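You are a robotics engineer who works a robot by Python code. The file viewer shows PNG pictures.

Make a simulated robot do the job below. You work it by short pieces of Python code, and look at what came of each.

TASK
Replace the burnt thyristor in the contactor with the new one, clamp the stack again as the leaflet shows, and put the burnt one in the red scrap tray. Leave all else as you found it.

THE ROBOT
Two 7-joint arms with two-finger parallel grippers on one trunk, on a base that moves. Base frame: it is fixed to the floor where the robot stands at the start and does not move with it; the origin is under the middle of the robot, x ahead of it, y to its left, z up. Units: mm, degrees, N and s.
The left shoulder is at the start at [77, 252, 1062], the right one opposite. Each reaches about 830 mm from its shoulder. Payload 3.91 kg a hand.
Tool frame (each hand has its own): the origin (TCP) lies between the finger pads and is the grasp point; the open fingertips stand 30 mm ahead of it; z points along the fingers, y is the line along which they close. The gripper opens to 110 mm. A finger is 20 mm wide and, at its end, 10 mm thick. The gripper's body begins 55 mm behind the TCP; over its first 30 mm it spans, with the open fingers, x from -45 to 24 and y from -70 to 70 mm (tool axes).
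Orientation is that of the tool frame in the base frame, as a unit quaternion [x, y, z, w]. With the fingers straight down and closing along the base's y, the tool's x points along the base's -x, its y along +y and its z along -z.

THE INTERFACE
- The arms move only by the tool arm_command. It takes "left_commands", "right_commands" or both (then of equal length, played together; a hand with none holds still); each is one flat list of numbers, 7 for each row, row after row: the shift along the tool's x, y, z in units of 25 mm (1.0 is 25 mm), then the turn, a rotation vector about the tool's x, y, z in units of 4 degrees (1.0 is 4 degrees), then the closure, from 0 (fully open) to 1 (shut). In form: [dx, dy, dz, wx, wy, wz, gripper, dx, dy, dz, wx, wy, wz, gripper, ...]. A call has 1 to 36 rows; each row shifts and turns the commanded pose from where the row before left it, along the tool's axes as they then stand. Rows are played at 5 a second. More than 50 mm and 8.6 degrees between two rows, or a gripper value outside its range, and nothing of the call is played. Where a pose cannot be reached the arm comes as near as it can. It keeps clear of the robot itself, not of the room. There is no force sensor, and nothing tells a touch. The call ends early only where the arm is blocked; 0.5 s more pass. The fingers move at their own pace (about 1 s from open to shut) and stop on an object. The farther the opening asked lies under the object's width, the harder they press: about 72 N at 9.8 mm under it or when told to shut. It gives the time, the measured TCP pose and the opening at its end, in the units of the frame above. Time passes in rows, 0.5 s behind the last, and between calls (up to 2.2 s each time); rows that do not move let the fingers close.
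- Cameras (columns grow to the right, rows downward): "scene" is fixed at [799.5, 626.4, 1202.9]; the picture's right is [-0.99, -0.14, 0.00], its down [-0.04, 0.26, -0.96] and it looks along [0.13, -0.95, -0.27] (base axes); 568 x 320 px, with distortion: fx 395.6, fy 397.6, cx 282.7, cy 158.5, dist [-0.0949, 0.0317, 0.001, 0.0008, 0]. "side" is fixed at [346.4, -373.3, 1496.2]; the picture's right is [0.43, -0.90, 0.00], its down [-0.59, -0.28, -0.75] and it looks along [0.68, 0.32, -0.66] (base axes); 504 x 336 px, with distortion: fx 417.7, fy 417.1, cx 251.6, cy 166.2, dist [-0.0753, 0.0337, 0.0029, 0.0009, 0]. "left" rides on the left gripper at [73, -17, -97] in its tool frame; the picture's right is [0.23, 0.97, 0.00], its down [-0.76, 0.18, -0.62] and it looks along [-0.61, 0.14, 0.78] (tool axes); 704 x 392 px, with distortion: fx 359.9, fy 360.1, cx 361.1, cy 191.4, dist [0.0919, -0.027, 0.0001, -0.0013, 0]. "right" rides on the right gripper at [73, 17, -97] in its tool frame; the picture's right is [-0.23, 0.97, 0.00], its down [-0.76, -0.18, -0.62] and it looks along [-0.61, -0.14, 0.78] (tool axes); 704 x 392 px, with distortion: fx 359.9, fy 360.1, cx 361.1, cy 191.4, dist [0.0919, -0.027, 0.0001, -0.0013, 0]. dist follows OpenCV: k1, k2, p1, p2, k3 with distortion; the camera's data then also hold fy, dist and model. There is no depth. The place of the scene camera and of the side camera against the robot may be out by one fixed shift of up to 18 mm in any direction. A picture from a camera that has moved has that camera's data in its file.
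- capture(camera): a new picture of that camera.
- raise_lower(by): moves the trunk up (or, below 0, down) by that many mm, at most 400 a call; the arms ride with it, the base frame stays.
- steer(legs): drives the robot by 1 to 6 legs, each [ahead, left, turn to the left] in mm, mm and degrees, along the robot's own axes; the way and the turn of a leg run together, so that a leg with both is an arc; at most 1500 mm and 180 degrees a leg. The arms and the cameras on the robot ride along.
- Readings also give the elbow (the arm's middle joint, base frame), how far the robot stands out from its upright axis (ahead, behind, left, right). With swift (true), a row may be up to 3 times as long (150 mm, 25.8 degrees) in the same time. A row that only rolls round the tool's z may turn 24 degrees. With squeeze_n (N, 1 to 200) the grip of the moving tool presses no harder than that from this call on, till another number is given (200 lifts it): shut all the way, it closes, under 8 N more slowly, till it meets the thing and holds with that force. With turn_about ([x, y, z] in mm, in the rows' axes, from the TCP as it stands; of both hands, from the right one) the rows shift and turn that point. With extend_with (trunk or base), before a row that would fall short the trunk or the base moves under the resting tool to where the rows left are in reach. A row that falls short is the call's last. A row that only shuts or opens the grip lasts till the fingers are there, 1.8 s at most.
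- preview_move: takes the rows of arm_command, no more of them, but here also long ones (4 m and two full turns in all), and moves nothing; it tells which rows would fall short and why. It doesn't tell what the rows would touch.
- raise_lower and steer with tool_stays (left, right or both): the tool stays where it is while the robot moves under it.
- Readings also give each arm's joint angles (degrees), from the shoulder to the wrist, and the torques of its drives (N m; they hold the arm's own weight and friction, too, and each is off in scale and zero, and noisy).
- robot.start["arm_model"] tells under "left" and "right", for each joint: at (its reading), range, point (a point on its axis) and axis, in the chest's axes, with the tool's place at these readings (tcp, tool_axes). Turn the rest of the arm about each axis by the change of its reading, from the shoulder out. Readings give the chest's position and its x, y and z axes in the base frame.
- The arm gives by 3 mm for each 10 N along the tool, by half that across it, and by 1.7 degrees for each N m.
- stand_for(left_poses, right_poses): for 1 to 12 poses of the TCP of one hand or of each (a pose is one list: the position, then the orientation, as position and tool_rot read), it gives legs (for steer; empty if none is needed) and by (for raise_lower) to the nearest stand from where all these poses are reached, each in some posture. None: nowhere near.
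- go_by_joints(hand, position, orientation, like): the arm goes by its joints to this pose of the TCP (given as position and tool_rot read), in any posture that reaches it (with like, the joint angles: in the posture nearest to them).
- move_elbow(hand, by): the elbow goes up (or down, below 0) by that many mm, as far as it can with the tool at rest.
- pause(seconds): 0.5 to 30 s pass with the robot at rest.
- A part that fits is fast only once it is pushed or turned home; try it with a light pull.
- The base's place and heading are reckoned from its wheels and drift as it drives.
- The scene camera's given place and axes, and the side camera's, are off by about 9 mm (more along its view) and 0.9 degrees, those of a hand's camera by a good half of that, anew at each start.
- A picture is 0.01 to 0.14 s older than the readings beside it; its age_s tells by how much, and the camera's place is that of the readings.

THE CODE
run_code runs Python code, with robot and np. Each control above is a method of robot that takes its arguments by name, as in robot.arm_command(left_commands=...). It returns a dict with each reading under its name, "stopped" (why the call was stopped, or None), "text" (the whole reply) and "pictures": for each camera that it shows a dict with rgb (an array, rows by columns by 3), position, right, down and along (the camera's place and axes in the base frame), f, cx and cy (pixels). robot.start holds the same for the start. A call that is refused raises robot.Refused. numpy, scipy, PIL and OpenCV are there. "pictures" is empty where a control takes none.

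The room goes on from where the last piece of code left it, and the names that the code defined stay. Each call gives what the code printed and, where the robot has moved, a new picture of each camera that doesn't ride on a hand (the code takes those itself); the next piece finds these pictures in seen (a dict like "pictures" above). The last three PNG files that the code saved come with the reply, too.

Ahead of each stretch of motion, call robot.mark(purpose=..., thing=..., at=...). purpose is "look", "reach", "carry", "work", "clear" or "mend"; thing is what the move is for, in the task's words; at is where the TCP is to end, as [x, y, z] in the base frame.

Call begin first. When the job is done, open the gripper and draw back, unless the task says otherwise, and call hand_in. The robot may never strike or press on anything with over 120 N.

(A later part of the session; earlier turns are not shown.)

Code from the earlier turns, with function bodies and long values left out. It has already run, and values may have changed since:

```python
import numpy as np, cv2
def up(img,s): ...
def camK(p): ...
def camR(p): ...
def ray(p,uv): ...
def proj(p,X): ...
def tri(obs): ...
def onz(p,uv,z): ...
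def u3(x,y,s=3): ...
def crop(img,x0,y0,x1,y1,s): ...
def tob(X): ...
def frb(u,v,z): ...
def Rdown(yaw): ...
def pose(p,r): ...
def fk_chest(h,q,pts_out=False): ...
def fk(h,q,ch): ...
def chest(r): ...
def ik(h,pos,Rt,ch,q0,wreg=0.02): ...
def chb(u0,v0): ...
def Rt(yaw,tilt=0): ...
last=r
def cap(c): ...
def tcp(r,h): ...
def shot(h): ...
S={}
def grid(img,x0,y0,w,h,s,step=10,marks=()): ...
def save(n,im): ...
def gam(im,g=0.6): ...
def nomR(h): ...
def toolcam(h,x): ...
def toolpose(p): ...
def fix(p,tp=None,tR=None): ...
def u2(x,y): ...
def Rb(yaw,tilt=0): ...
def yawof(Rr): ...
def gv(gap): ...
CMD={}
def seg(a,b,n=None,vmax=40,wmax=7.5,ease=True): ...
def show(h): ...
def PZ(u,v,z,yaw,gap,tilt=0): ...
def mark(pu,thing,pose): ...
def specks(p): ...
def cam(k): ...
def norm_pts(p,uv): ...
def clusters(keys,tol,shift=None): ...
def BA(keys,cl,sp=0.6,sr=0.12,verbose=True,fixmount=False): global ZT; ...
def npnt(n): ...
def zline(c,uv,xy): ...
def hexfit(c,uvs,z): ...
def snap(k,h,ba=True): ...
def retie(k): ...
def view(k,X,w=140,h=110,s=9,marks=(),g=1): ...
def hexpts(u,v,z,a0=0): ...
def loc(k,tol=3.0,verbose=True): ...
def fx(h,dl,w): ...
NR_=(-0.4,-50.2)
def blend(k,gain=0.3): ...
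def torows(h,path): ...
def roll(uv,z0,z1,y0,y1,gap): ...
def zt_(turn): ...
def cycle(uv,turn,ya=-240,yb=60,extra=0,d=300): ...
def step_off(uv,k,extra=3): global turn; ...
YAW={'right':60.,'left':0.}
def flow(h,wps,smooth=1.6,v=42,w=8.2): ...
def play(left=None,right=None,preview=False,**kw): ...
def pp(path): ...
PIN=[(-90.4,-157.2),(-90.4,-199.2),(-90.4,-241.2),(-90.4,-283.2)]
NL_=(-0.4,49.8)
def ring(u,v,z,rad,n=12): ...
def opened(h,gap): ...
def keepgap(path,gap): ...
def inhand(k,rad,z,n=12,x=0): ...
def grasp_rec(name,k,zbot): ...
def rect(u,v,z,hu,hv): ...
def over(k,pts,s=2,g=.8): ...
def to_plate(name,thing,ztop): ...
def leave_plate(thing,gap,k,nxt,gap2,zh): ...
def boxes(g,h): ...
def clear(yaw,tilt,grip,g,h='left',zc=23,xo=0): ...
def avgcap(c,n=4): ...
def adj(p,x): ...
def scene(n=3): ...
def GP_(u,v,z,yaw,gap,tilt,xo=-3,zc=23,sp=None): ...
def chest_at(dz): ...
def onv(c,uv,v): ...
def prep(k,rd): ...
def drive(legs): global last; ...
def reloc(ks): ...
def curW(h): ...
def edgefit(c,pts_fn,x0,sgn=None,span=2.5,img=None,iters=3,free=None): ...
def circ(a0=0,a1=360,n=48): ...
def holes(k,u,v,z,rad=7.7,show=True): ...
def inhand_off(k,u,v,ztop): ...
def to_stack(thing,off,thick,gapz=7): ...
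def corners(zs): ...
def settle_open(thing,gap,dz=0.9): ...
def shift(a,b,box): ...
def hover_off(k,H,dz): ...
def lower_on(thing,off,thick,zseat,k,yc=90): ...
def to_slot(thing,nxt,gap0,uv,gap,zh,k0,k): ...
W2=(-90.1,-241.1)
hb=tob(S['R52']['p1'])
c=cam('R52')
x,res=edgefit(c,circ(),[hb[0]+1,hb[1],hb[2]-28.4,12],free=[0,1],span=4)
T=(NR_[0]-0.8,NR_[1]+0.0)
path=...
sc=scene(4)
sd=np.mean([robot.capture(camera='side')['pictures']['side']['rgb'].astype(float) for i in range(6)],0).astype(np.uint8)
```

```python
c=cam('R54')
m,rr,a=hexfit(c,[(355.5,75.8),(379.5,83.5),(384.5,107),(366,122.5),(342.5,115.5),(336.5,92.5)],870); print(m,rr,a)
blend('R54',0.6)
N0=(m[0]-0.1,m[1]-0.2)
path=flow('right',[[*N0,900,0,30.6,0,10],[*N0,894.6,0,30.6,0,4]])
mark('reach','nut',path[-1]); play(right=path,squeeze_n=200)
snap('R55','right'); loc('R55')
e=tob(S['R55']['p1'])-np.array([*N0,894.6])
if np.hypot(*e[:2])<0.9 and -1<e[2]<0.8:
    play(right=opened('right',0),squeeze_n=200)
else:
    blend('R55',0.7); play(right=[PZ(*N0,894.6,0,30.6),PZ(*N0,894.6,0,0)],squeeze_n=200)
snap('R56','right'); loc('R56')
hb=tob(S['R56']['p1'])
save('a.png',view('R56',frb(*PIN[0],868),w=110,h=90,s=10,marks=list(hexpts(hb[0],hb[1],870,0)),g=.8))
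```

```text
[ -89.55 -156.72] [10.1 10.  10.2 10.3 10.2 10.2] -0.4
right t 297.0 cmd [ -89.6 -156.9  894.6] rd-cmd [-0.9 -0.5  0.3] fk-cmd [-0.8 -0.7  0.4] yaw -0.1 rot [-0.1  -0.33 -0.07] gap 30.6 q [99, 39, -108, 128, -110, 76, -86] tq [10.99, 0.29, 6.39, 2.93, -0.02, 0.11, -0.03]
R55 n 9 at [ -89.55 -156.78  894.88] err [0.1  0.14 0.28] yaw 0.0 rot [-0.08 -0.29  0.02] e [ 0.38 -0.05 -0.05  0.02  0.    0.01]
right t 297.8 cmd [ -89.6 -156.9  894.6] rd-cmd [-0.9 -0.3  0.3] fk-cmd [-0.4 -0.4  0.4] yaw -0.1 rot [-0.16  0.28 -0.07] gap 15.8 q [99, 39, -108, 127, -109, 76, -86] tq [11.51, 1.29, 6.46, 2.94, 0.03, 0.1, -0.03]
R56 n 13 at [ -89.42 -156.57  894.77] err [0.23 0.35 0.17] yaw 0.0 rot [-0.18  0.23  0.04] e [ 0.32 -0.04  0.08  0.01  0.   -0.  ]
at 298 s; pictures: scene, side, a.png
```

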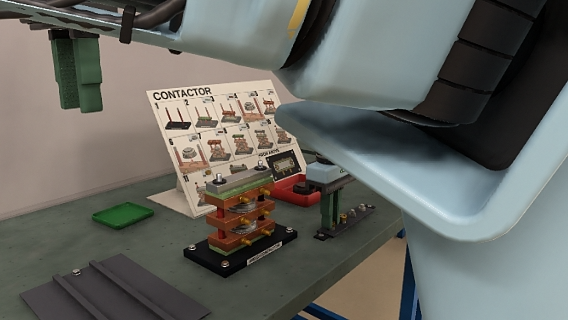

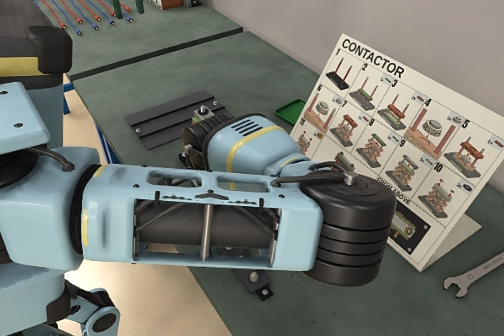

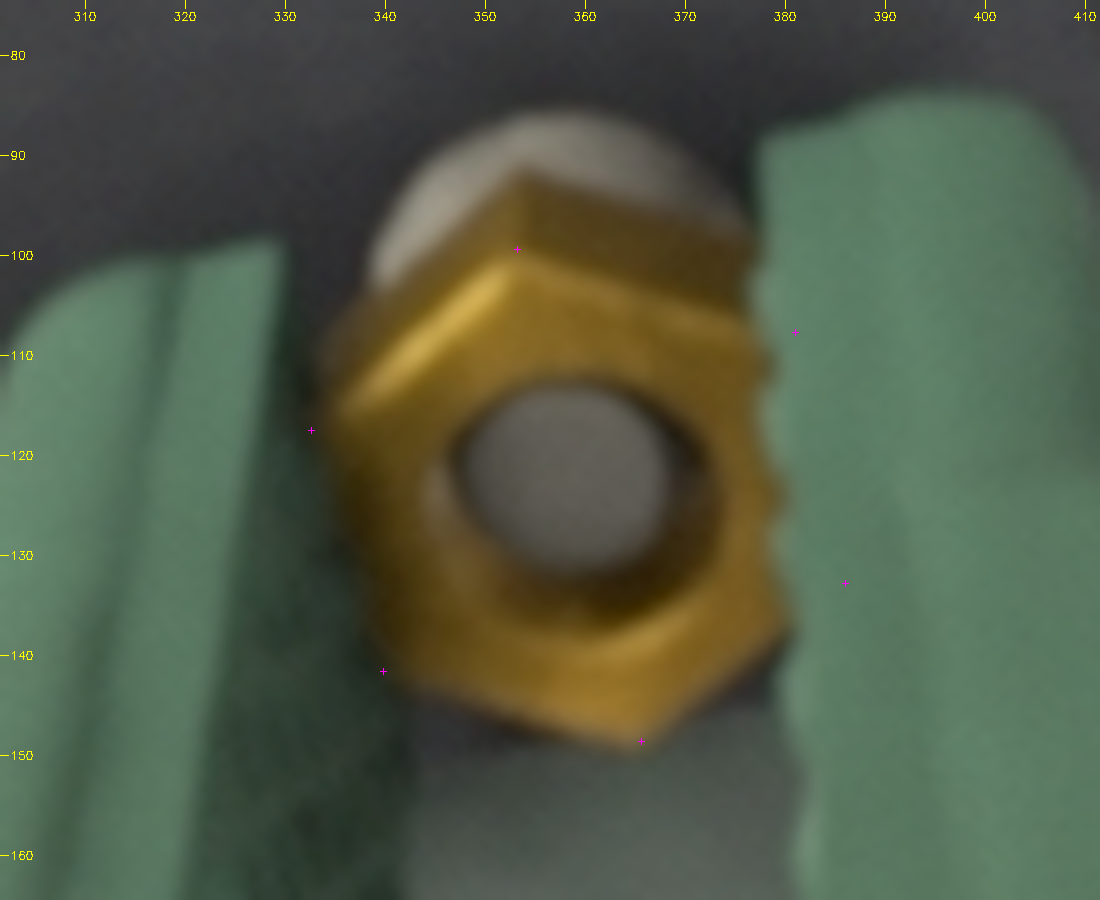

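```python
path=flow('right',[[*N0,908,0,0,0,6],[*N0,950,0,0,0,25],[-65,-120,1040,30,0],[-10,-62,1060,55,0],[NR_[0],NR_[1]-1,1052,60,0,0,22],[*NR_,1039,60,0,0,8]])
print(len(path))
mark('carry','nut',path[-1]); play(right=path,squeeze_n=200)
snap('R57','right'); loc('R57')
hb=tob(S['R57']['p1'])
save('a.png',view('R57',frb(*NR_,1007),w=110,h=90,s=10,marks=list(hexpts(hb[0],hb[1],hb[2]-24.8,0))+[frb(NR_[0]+4*np.cos(a),NR_[1]+4*np.sin(a),1003) for a in np.arange(12)*np.pi/6],g=.8))
```

```text
15
right t 301.1 cmd [  -0.4  -50.2 1039. ] rd-cmd [ 0.8 -0.3 -0.5] fk-cmd [-0.  -0.6 -1.1] yaw 59.9 rot [ 0.06 -0.22 -0.14] gap 15.8 q [112, 21, -94, 105, -86, 86, -154] tq [13.78, -0.04, 7.7, -0.29, -0.03, 0.11, 0.02]
R57 n 17 at [   0.56  -49.96 1038.16] err [ 0.96  0.24 -0.84] yaw 59.8 rot [ 0.06 -0.21 -0.21] e [ 0.47 -0.04 -0.12  0.   -0.02 -0.02]
at 301 s; pictures: scene, side, a.png
```

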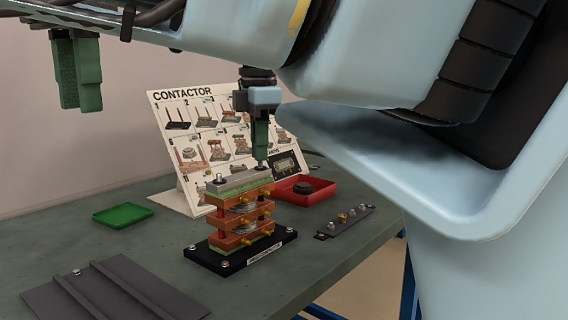

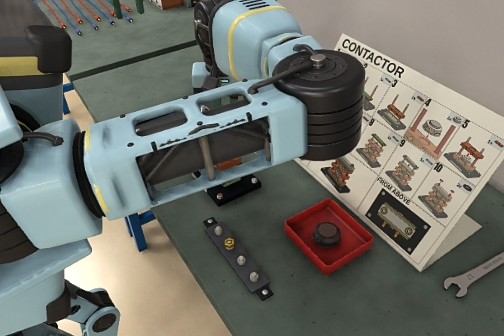

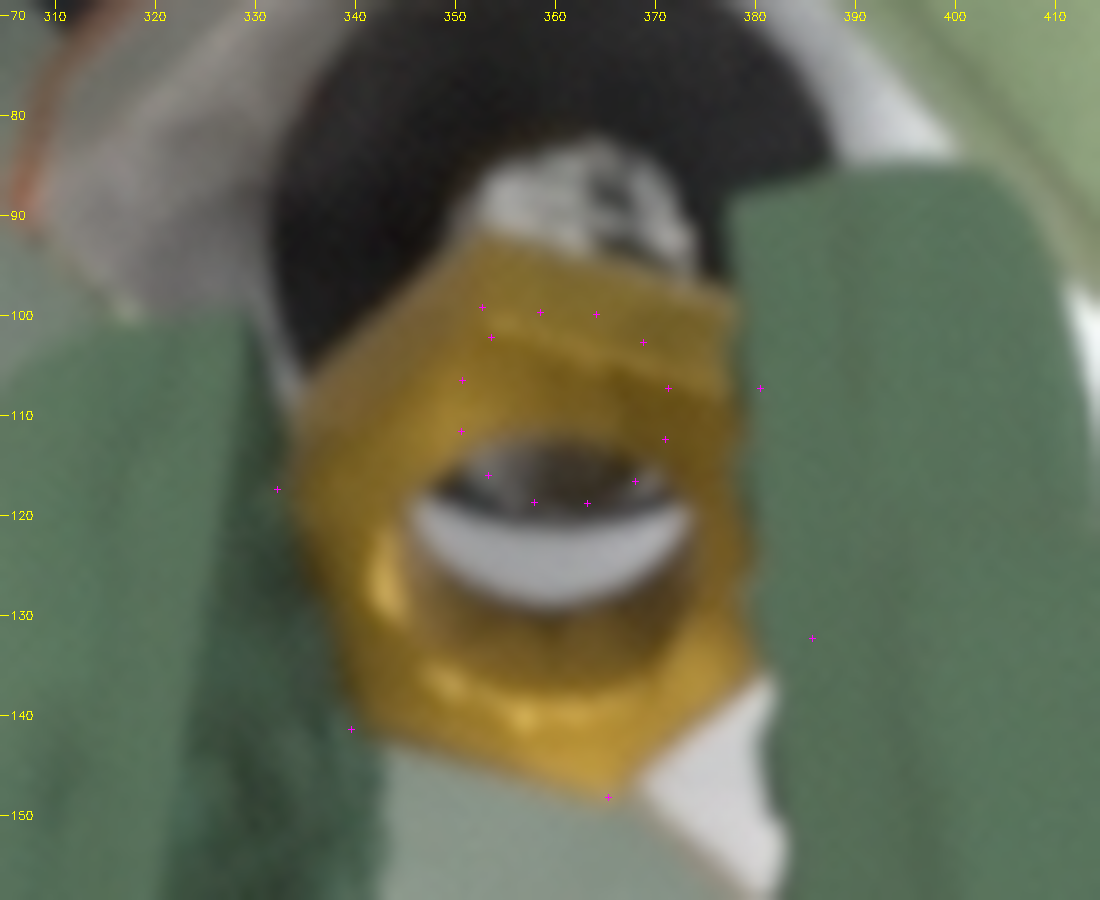

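```python
blend('R57',0.7)
path=flow('right',[[*NR_,1036.5,60,0,0,2],[*NR_,1028.8,60,0,0,2.2]])
mark('carry','nut',path[-1]); play(right=path)
snap('R58','right'); loc('R58')
hb=tob(S['R58']['p1'])
save('a.png',view('R58',frb(*NR_,1002),w=110,h=90,s=10,marks=list(hexpts(hb[0],hb[1],hb[2]-24.8,0))+[frb(NR_[0]+4*np.cos(a),NR_[1]+4*np.sin(a),1003) for a in np.arange(12)*np.pi/6],g=.8))
save('b.png',view('R8_2',frb(*NR_,1002),w=110,h=90,s=10,g=.8))
```

```text
right t 302.6 cmd [  -0.4  -50.2 1028.8] rd-cmd [-1.3  0.   1.3] fk-cmd [-1.1 -1.3  1.4] yaw 59.9 rot [ 0.08  0.14 -0.14] gap 15.8 q [111, 21, -95, 105, -87, 86, -154] tq [12.98, 0.93, 7.38, 0.54, 0.32, 0.52, -0.02]
R58 n 15 at [  -0.58  -50.26 1030.11] err [-0.18 -0.06  1.31] yaw 59.8 rot [ 0.01  0.09 -0.22] e [ 0.62 -0.33  0.4  -0.01 -0.08 -0.02]
at 303 s; pictures: scene, side, a.png, b.png
```

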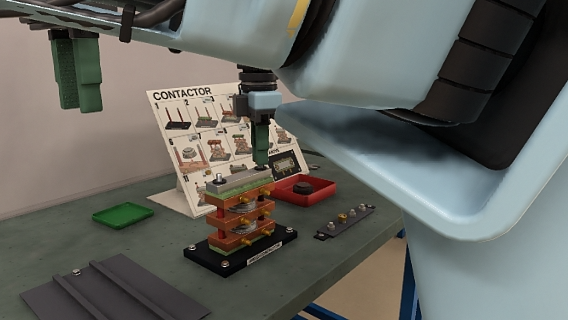

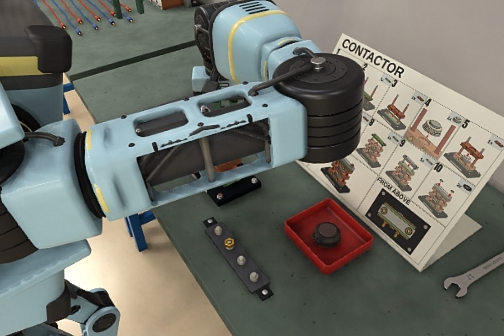

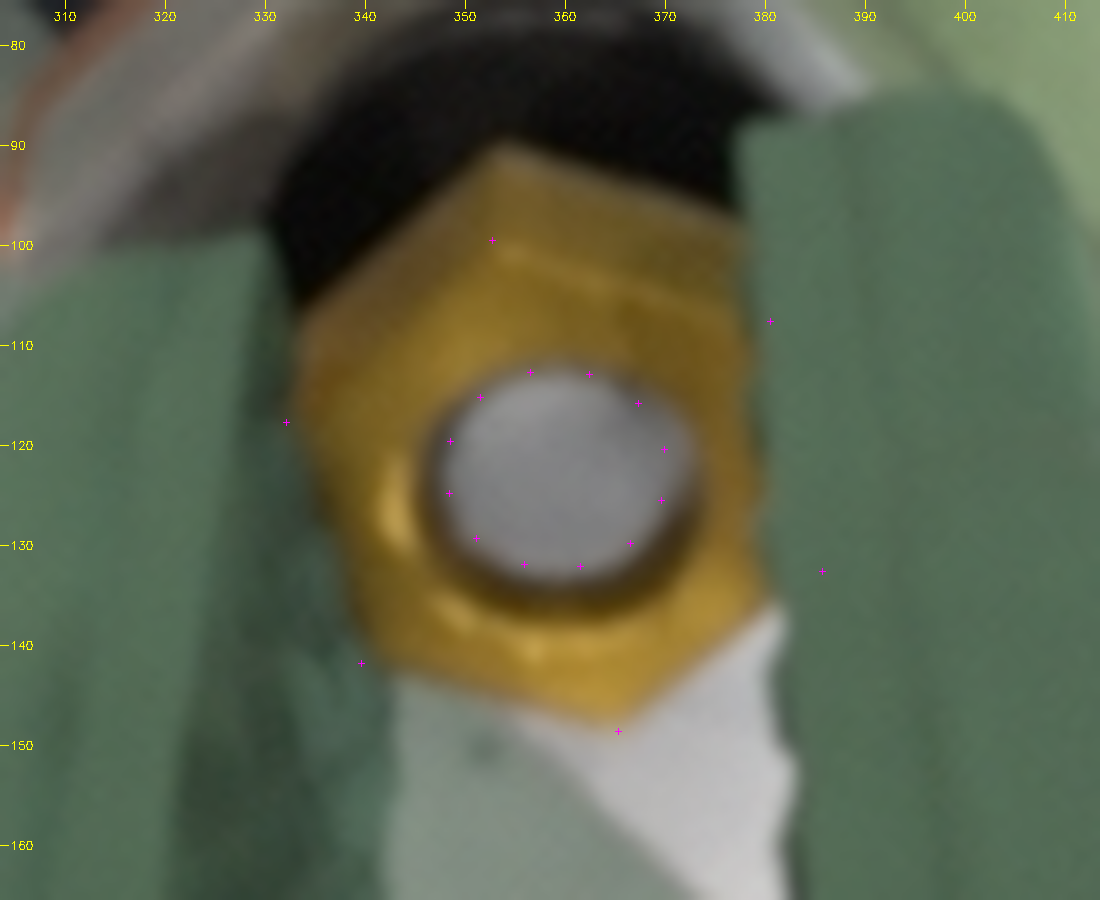

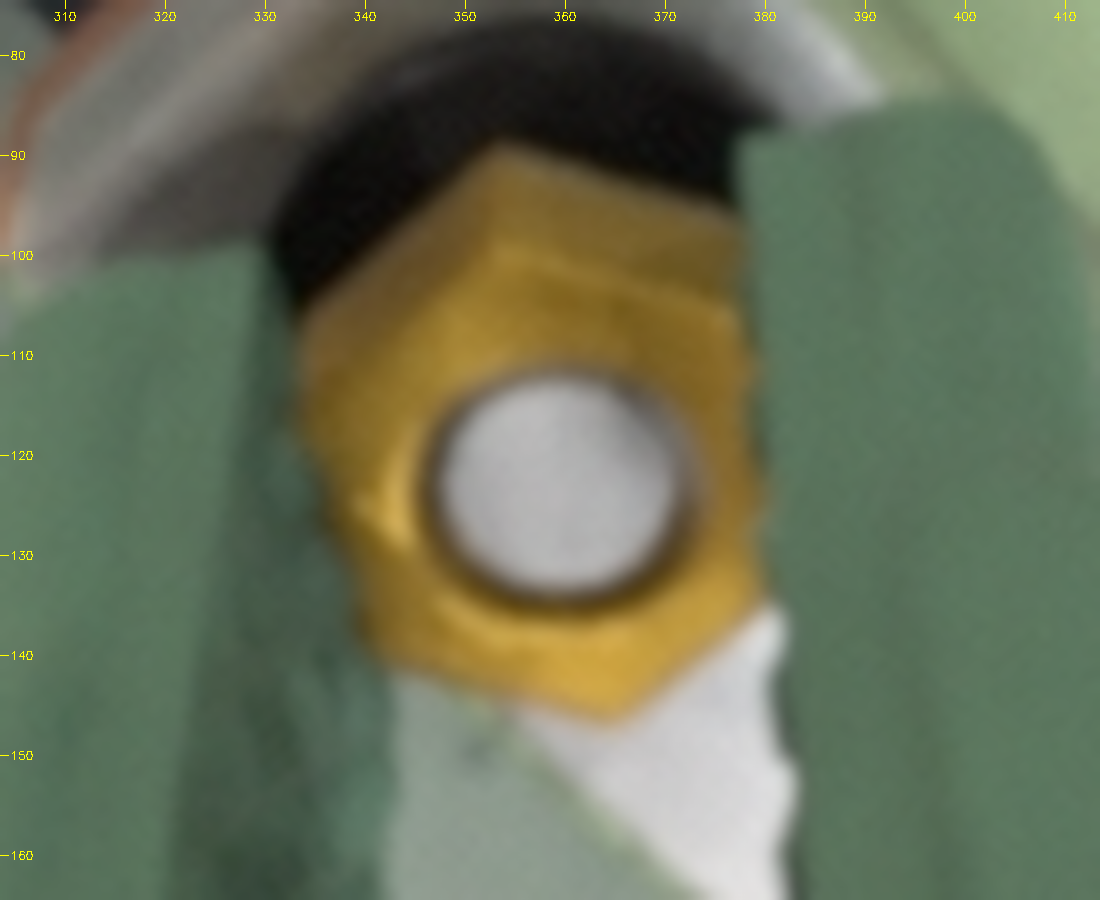

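```python
path=roll(NR_,1028.8,1027.4,60,-240,0)
print(len(path)); print(play(right=path,preview=True)['text'])
mark('work','nut',path[-1]); play(right=path)
snap('R59','right'); loc('R59')
hb=tob(S['R59']['p1'])
save('a.png',view('R59',frb(*NR_,1002),w=110,h=90,s=10,marks=list(hexpts(hb[0],hb[1],hb[2]-24.8,0))+[frb(NR_[0]+4*np.cos(a),NR_[1]+4*np.sin(a),1003) for a in np.arange(12)*np.pi/6],g=.8))
sc=scene(4); save('b.png',up(gam(sc['rgb'][150:210,190:280],.8),10))
```

```text
15
15 rows: every row is in reach
every row is in reach
right t 306.0 cmd [  -0.4  -50.2 1027.4] rd-cmd [-0.3  0.2  1.1] fk-cmd [-1.1 -0.3  0.7] yaw 119.8 rot [-0.08  0.08 -0.23] gap 15.8 q [119, 20, -104, 105, -81, 78, 145] tq [13.98, 2.43, 7.03, -0.7, 0.06, 0.74, 0.03]
R59 n 31 at [  -0.63  -49.94 1027.99] err [-0.23  0.26  0.59] yaw 119.8 rot [ 0.02 -0.07 -0.18] e [ 0.43  0.01 -0.04  0.01 -0.08  0.03]
at 306 s; pictures: scene, side, a.png, b.png
```

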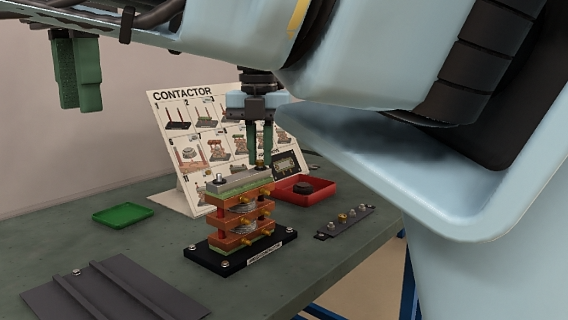

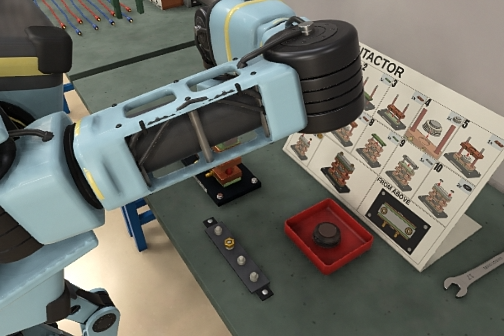

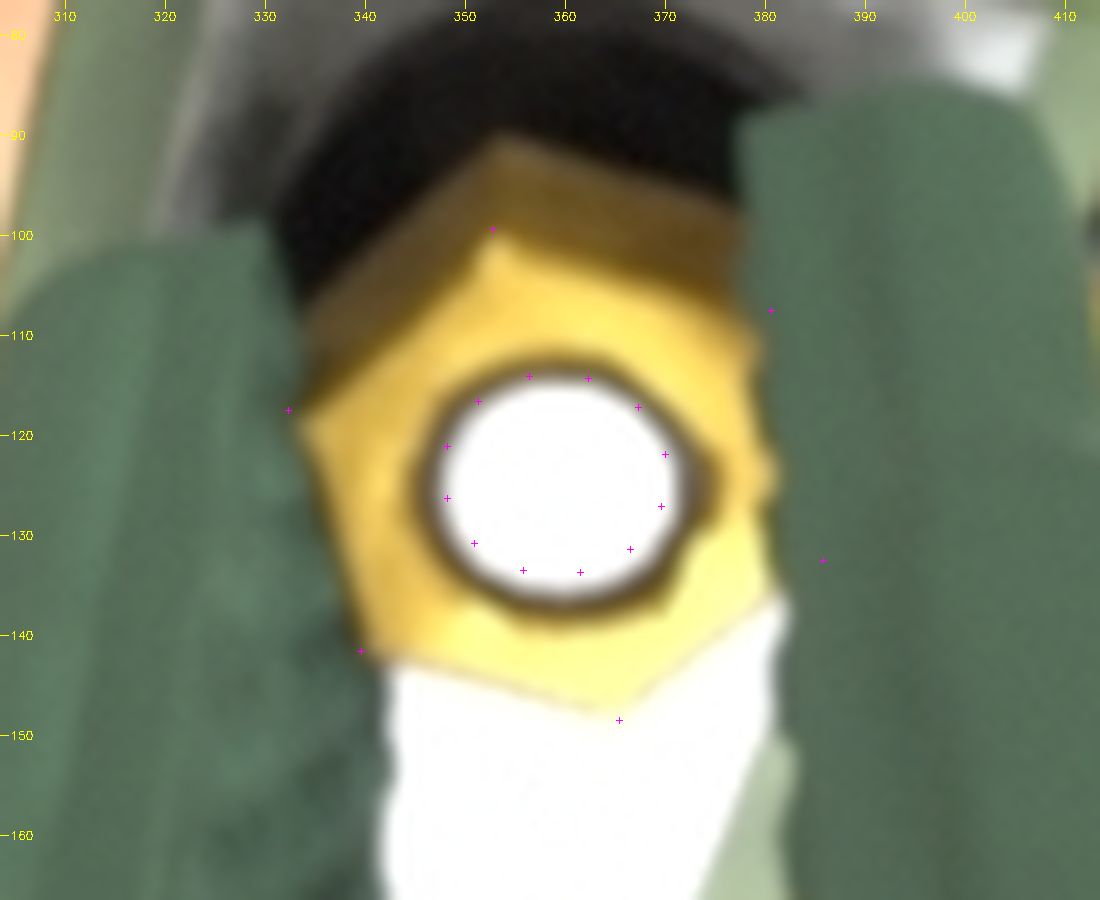

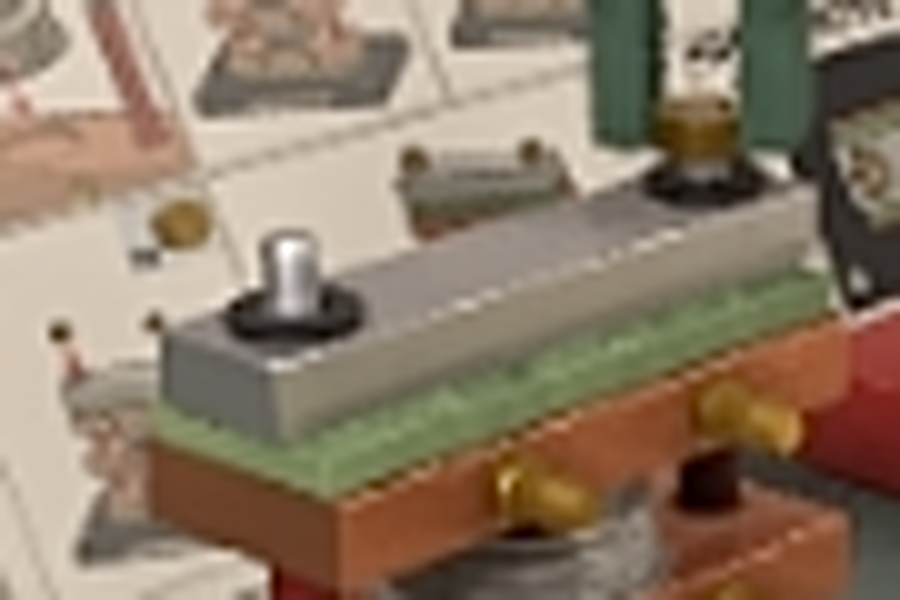

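```python
def tcycle(uv,z0,d=300,y_from=-240,y0=60,dz=None):
    z1=z0-1.5*d/360 if dz is None else z0-dz
    cur=CMD['right']
    return [[cur[0],cur[1],gv(28)]]+roll(uv,z0,z0,y_from,y0,28)+[PZ(*uv,z0,y0,0)]+roll(uv,z0,z1,y0,y0-d,0)
def nutview(k,uv,name='a.png'):
    hb=tob(S[k]['p1'])
    save(name,view(k,frb(*uv,1000),w=110,h=90,s=10,marks=list(hexpts(hb[0],hb[1],hb[2]-24.8,0))+[frb(uv[0]+4*np.cos(a),uv[1]+4*np.sin(a),1003) for a in np.arange(12)*np.pi/6],g=.8))
def scview(name='b.png'):
    sc=scene(4); save(name,up(gam(sc['rgb'][150:210,190:280],.8),10)); return sc
path=tcycle(NR_,1027.9)
print(len(path))
mark('work','nut',path[-1]); play(right=path)
snap('R60','right'); loc('R60'); nutview('R60',NR_); sc=scview()
```

```text
32
right t 314.1 cmd [  -0.4  -50.2 1026.6] rd-cmd [-1.6 -0.2 -0.9] fk-cmd [-0.4 -1.2  0.2] yaw 120.1 rot [ 0.16 -0.    0.09] gap 15.8 q [118, 20, -104, 105, -82, 78, 145] tq [15.69, 1.57, 9.5, -1.05, 0.05, 0.35, -0.05]
R60 n 31 at [  -0.37  -50.41 1026.67] err [ 0.03 -0.21  0.02] yaw 120.1 rot [0.08 0.06 0.05] e [ 0.55 -0.48  0.23 -0.03 -0.02 -0.05]
at 314 s; pictures: scene, side, a.png, b.png
```

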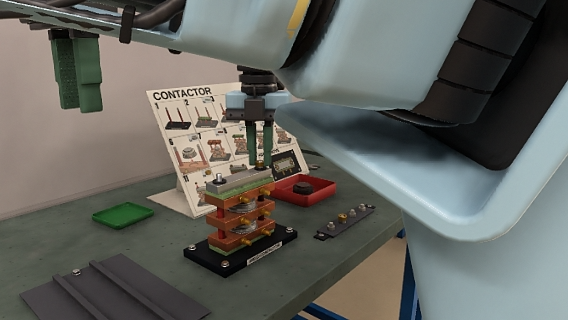

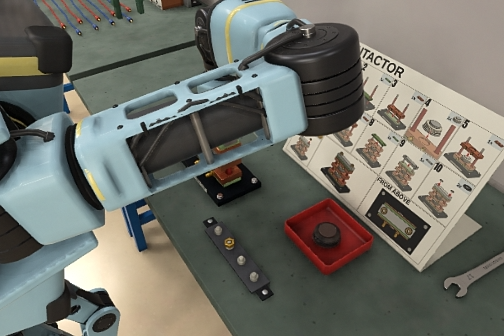

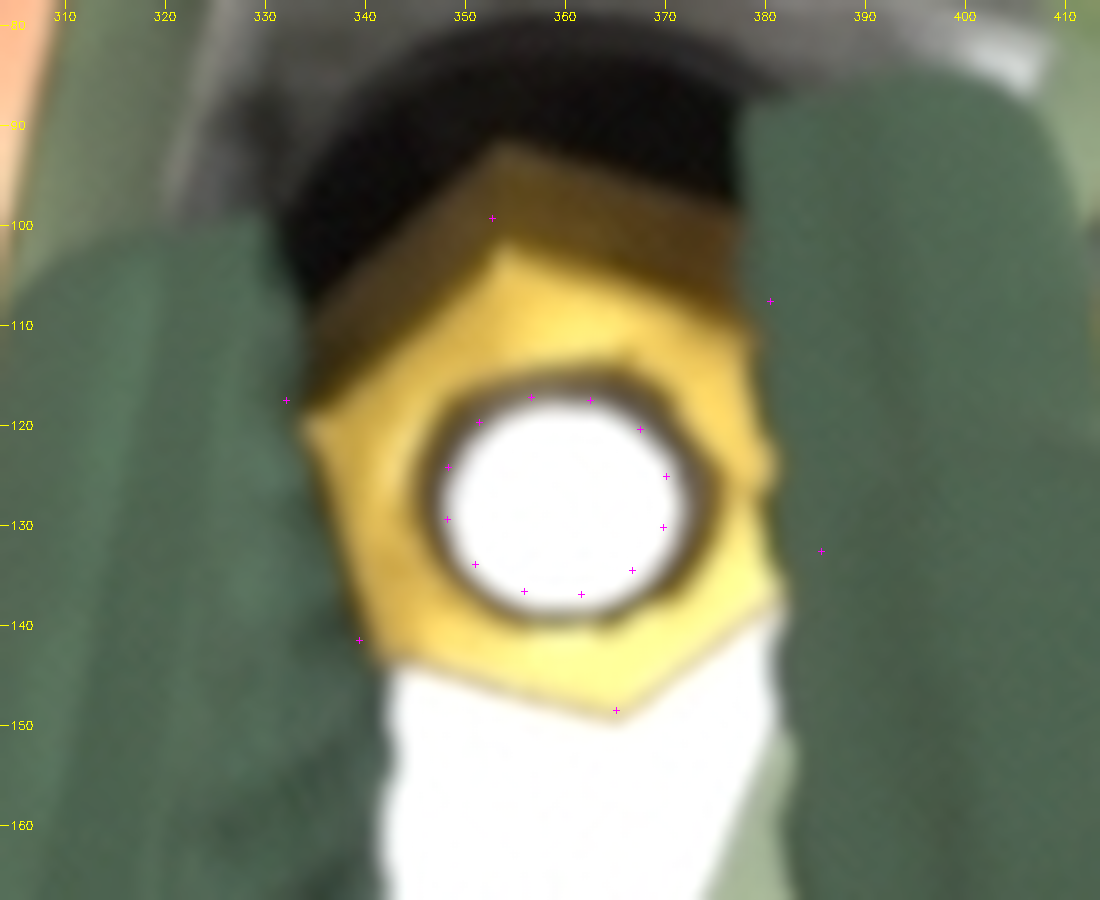

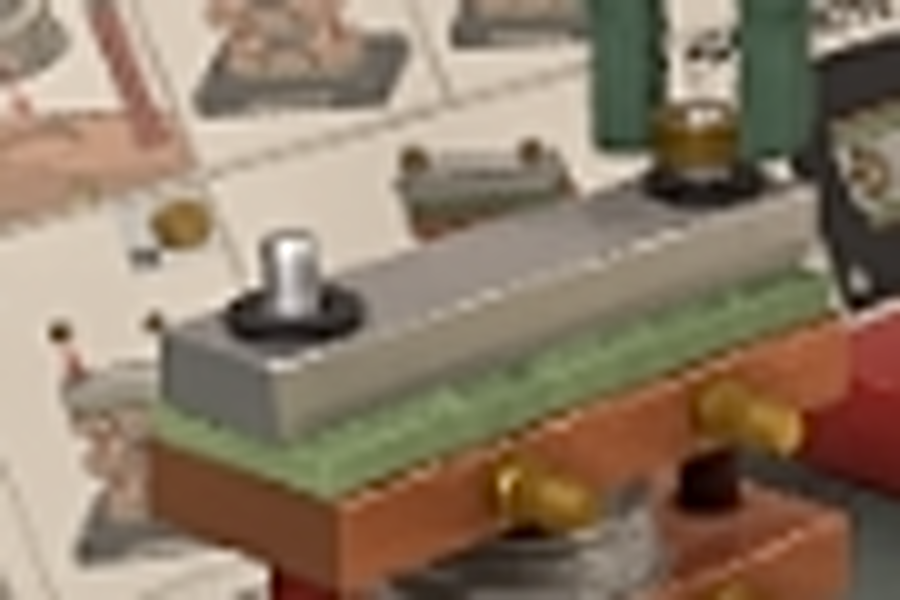

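```python
def nut_z(k,front,back,stud):
    c=cam(k); s=tob(onz(c,stud,1003))[:2]; best=[]
    for z in np.arange(996,1008,0.02):
        m=(tob(onz(c,front,z))[:2]+tob(onz(c,back,z))[:2])/2; best.append((np.linalg.norm(m-s),z))
    return np.round(min(best),2), s.round(2)
print(nut_z('R59',(353.2,100.2),(365,148),(359.4,125.2)))
print(nut_z('R60',(353.9,101.8),(365.3,149.7),(359.7,128.2)))
nutview('R14',NL_,'a.png'); nutview('R4',NR_,'b.png'); nutview('R6',NR_,'c.png')
```

```text
(array([   0.  , 1003.06]), array([ -0.63, -49.84]))
(array([   0.06, 1002.1 ]), array([ -0.68, -49.91]))
at 314 s; pictures: a.png, b.png, c.png
```

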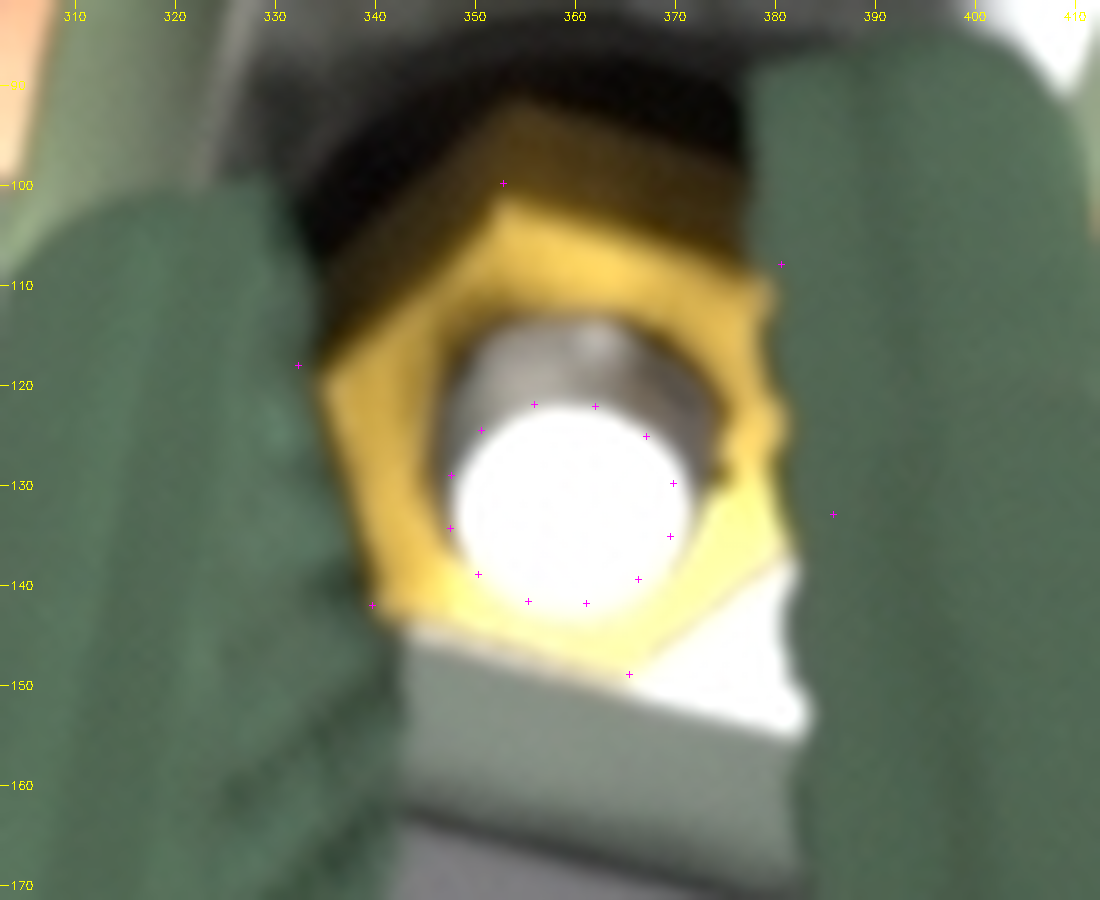

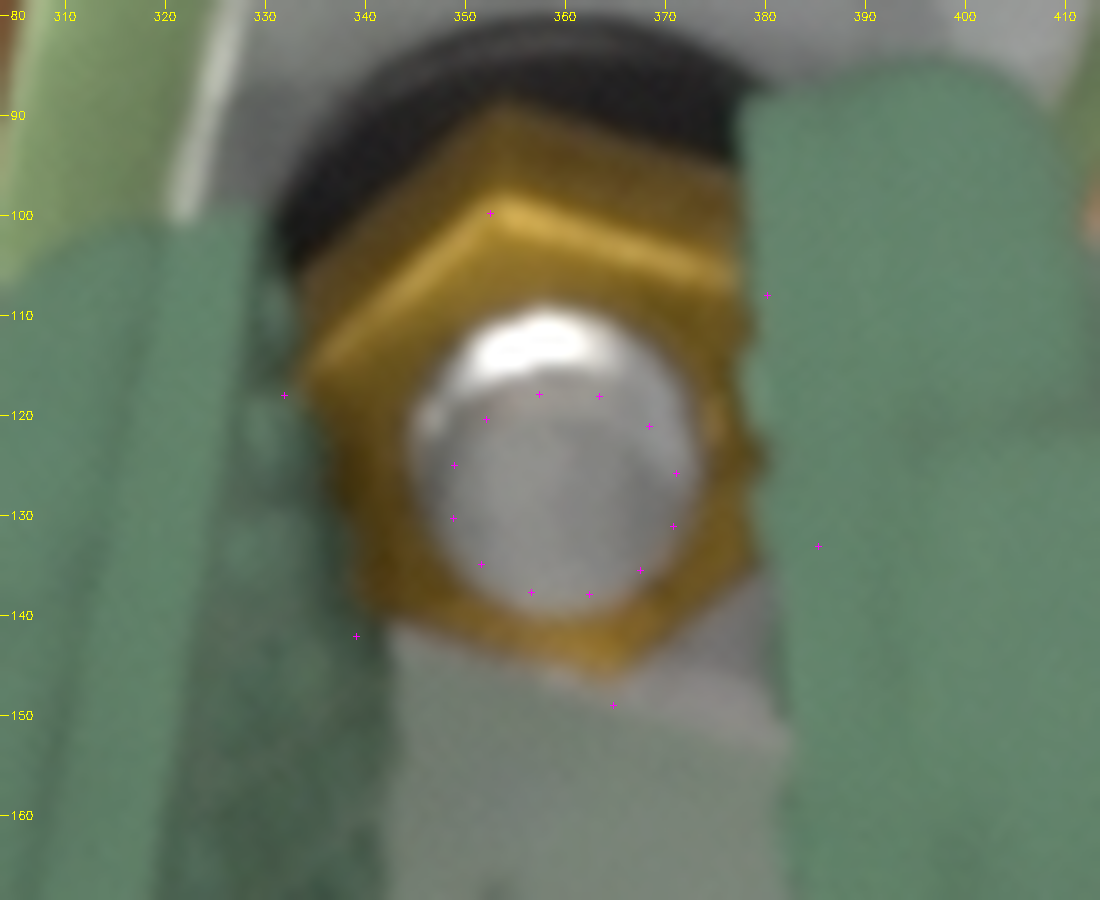

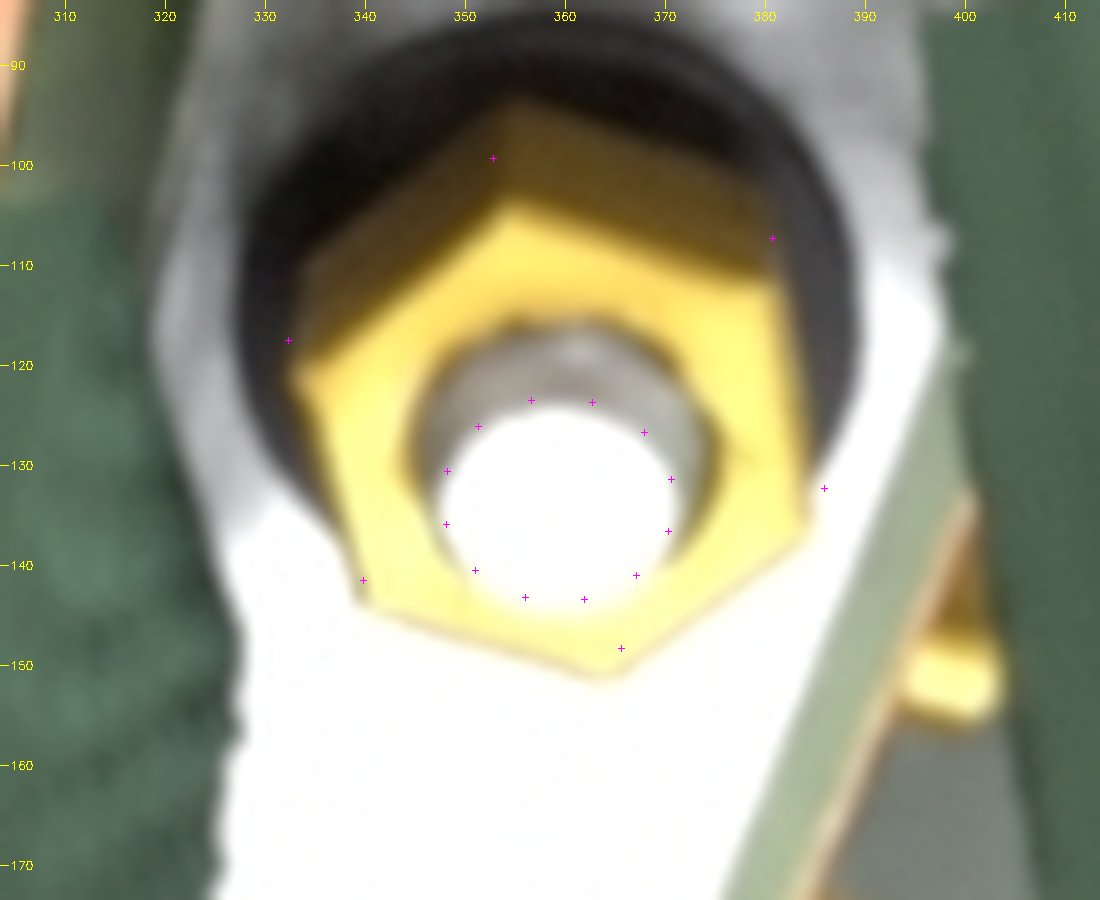

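```python
print('left seated',nut_z('R14',(353.2,101.5),(365.2,149.8),(359.7,133.0)))
print('right +120',nut_z('R6',(354.7,103.5),(363.8,151.8),(359.4,135.0)))
```

```text
left seated (array([  0.1, 998.6]), array([-0.86, 50.03]))
right +120 (array([  0.01, 998.74]), array([ -0.56, -49.72]))
at 314 s; pictures: none, as the robot has not moved
```

```python
play(right=tcycle(NR_,1026.7))
snap('R61','right'); loc('R61')
if last.get('stopped') is None if isinstance(last,dict) else True:
    play(right=tcycle(NR_,1025.5))
    snap('R62','right'); loc('R62'); nutview('R62',NR_); sc=scview()
```

```text
right t 322.1 cmd [  -0.4  -50.2 1025.4] rd-cmd [-2.   0.2  0.3] fk-cmd [-1.  -0.5  1.5] yaw 119.9 rot [ 0.08 -0.08 -0.07] gap 15.8 q [118, 20, -103, 105, -82, 78, 145] tq [14.55, 1.88, 7.98, -0.11, 0.18, 0.42, -0.01]
R61 n 30 at [  -0.68  -50.12 1026.7 ] err [-0.28  0.08  1.25] yaw 119.9 rot [ 0.04 -0.09 -0.08] e [ 0.92 -0.03 -0.02 -0.01 -0.03 -0.01]
right t 330.2 cmd [  -0.4  -50.2 1024.2] rd-cmd [ 0.  -0.3  1.2] fk-cmd [ 0.6 -1.3  1.6] yaw 119.9 rot [ 0.   -0.   -0.07] gap 15.8 q [117, 20, -102, 105, -83, 79, 145] tq [12.74, 0.05, 7.01, -1.22, -0.02, 0.13, -0.05]
R62 n 30 at [  -0.    -50.72 1026.09] err [ 0.4  -0.52  1.84] yaw 119.9 rot [ 0.01 -0.04 -0.11] e [ 0.39  0.28  0.04  0.06 -0.01 -0.03]
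at 330 s; pictures: scene, side, a.png, b.png
```

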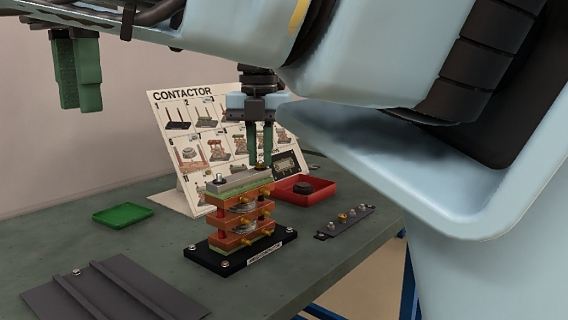

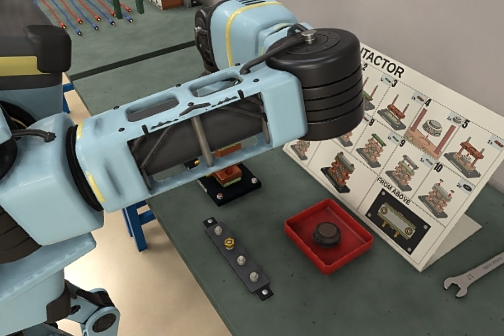

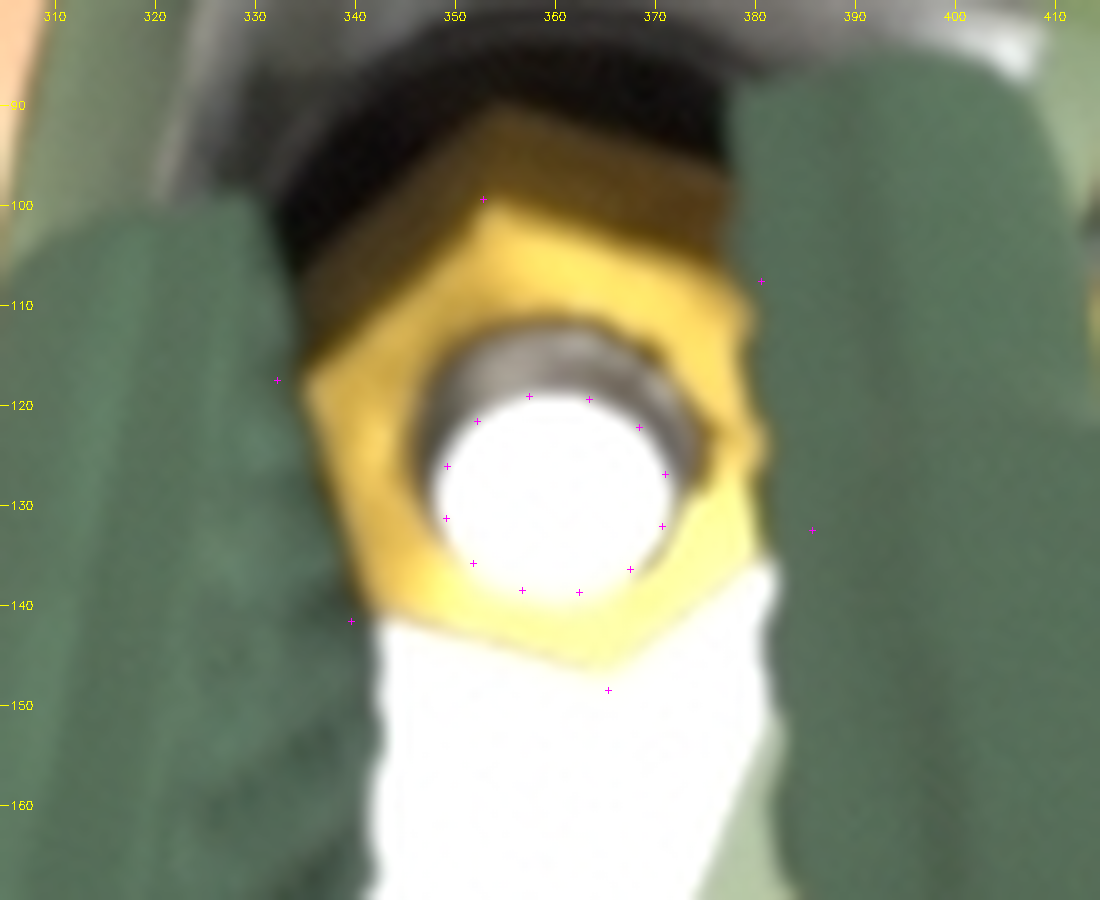

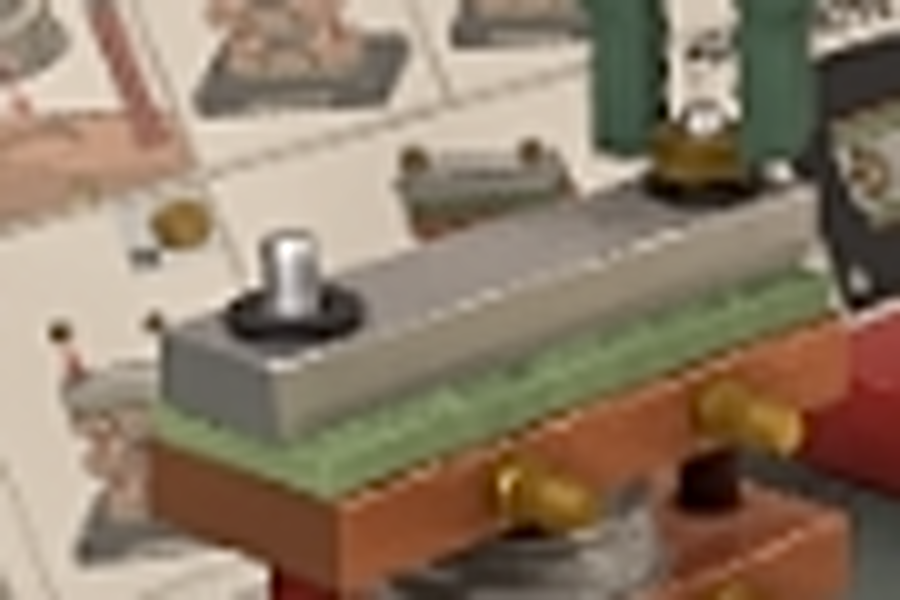

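```python
print(nut_z('R62',(353.5,99.3),(365.2,147.2),(359.9,129.3)))
nutview('R61',NR_)
```

```text
(array([  0.11, 999.48]), array([ -0.37, -50.13]))
at 330 s; pictures: a.png
```

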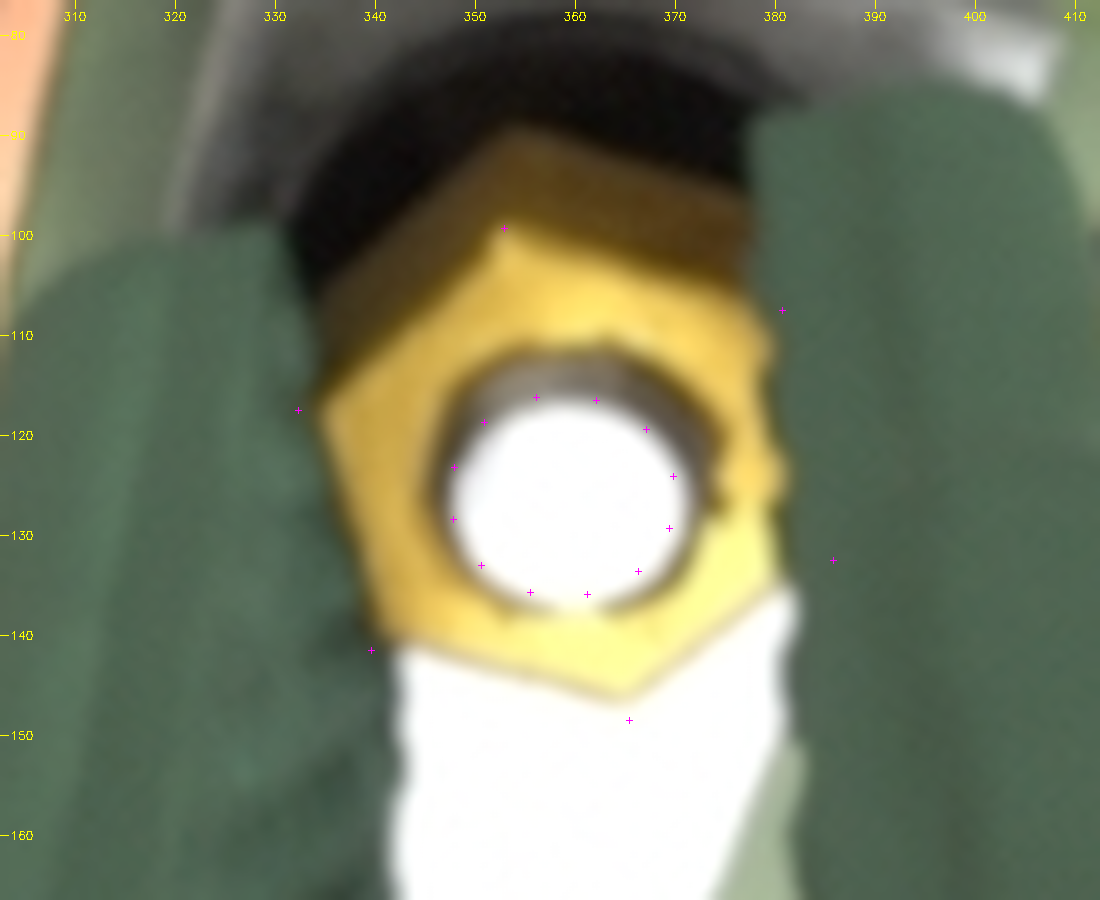

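```python
print(YAW)
b=tob(CMD['right'][0])
path=keepgap(flow('right',[[b[0],b[1],1045,-220,28,0,12],[b[0]-10,b[1]-10,1062,-195,28,0,25],[-75,-160,1040,-125,28],[*PIN[1],960,-75,28],[*PIN[1],917,-60,28,0,20]]),28)
print(len(path), play(right=path,preview=True)['text'])
mark('reach','second nut',path[-1]); play(right=opened('right',28)+path)
snap('R63','right'); loc('R63')
save('a.png',view('R63',frb(*PIN[1],868),w=110,h=90,s=10,marks=list(hexpts(*PIN[1],870,0)),g=.8))
sc=scview()
```

```text
{'right': -240.0, 'left': 90.0}
24 rows: every row is in reach
24 every row is in reach
right t 335.8 cmd [ -90.4 -199.2  917. ] rd-cmd [-0.6 -0.2  0.9] fk-cmd [-0.3  0.2  2. ] yaw -60.0 rot [-0.08  0.24  0.01] gap 27.7 q [105, 47, -111, 132, -106, 74, -31] tq [10.75, 0.25, 6.24, 2.8, -0.01, 0.08, 0.03]
R63 n 8 at [ -90.25 -199.99  917.95] err [ 0.15 -0.79  0.95] yaw -60.0 rot [-0.13  0.29 -0.02] e [-0.21 -0.54 -0.43 -0.02  0.03 -0.06]
at 336 s; pictures: scene, side, a.png, b.png
```

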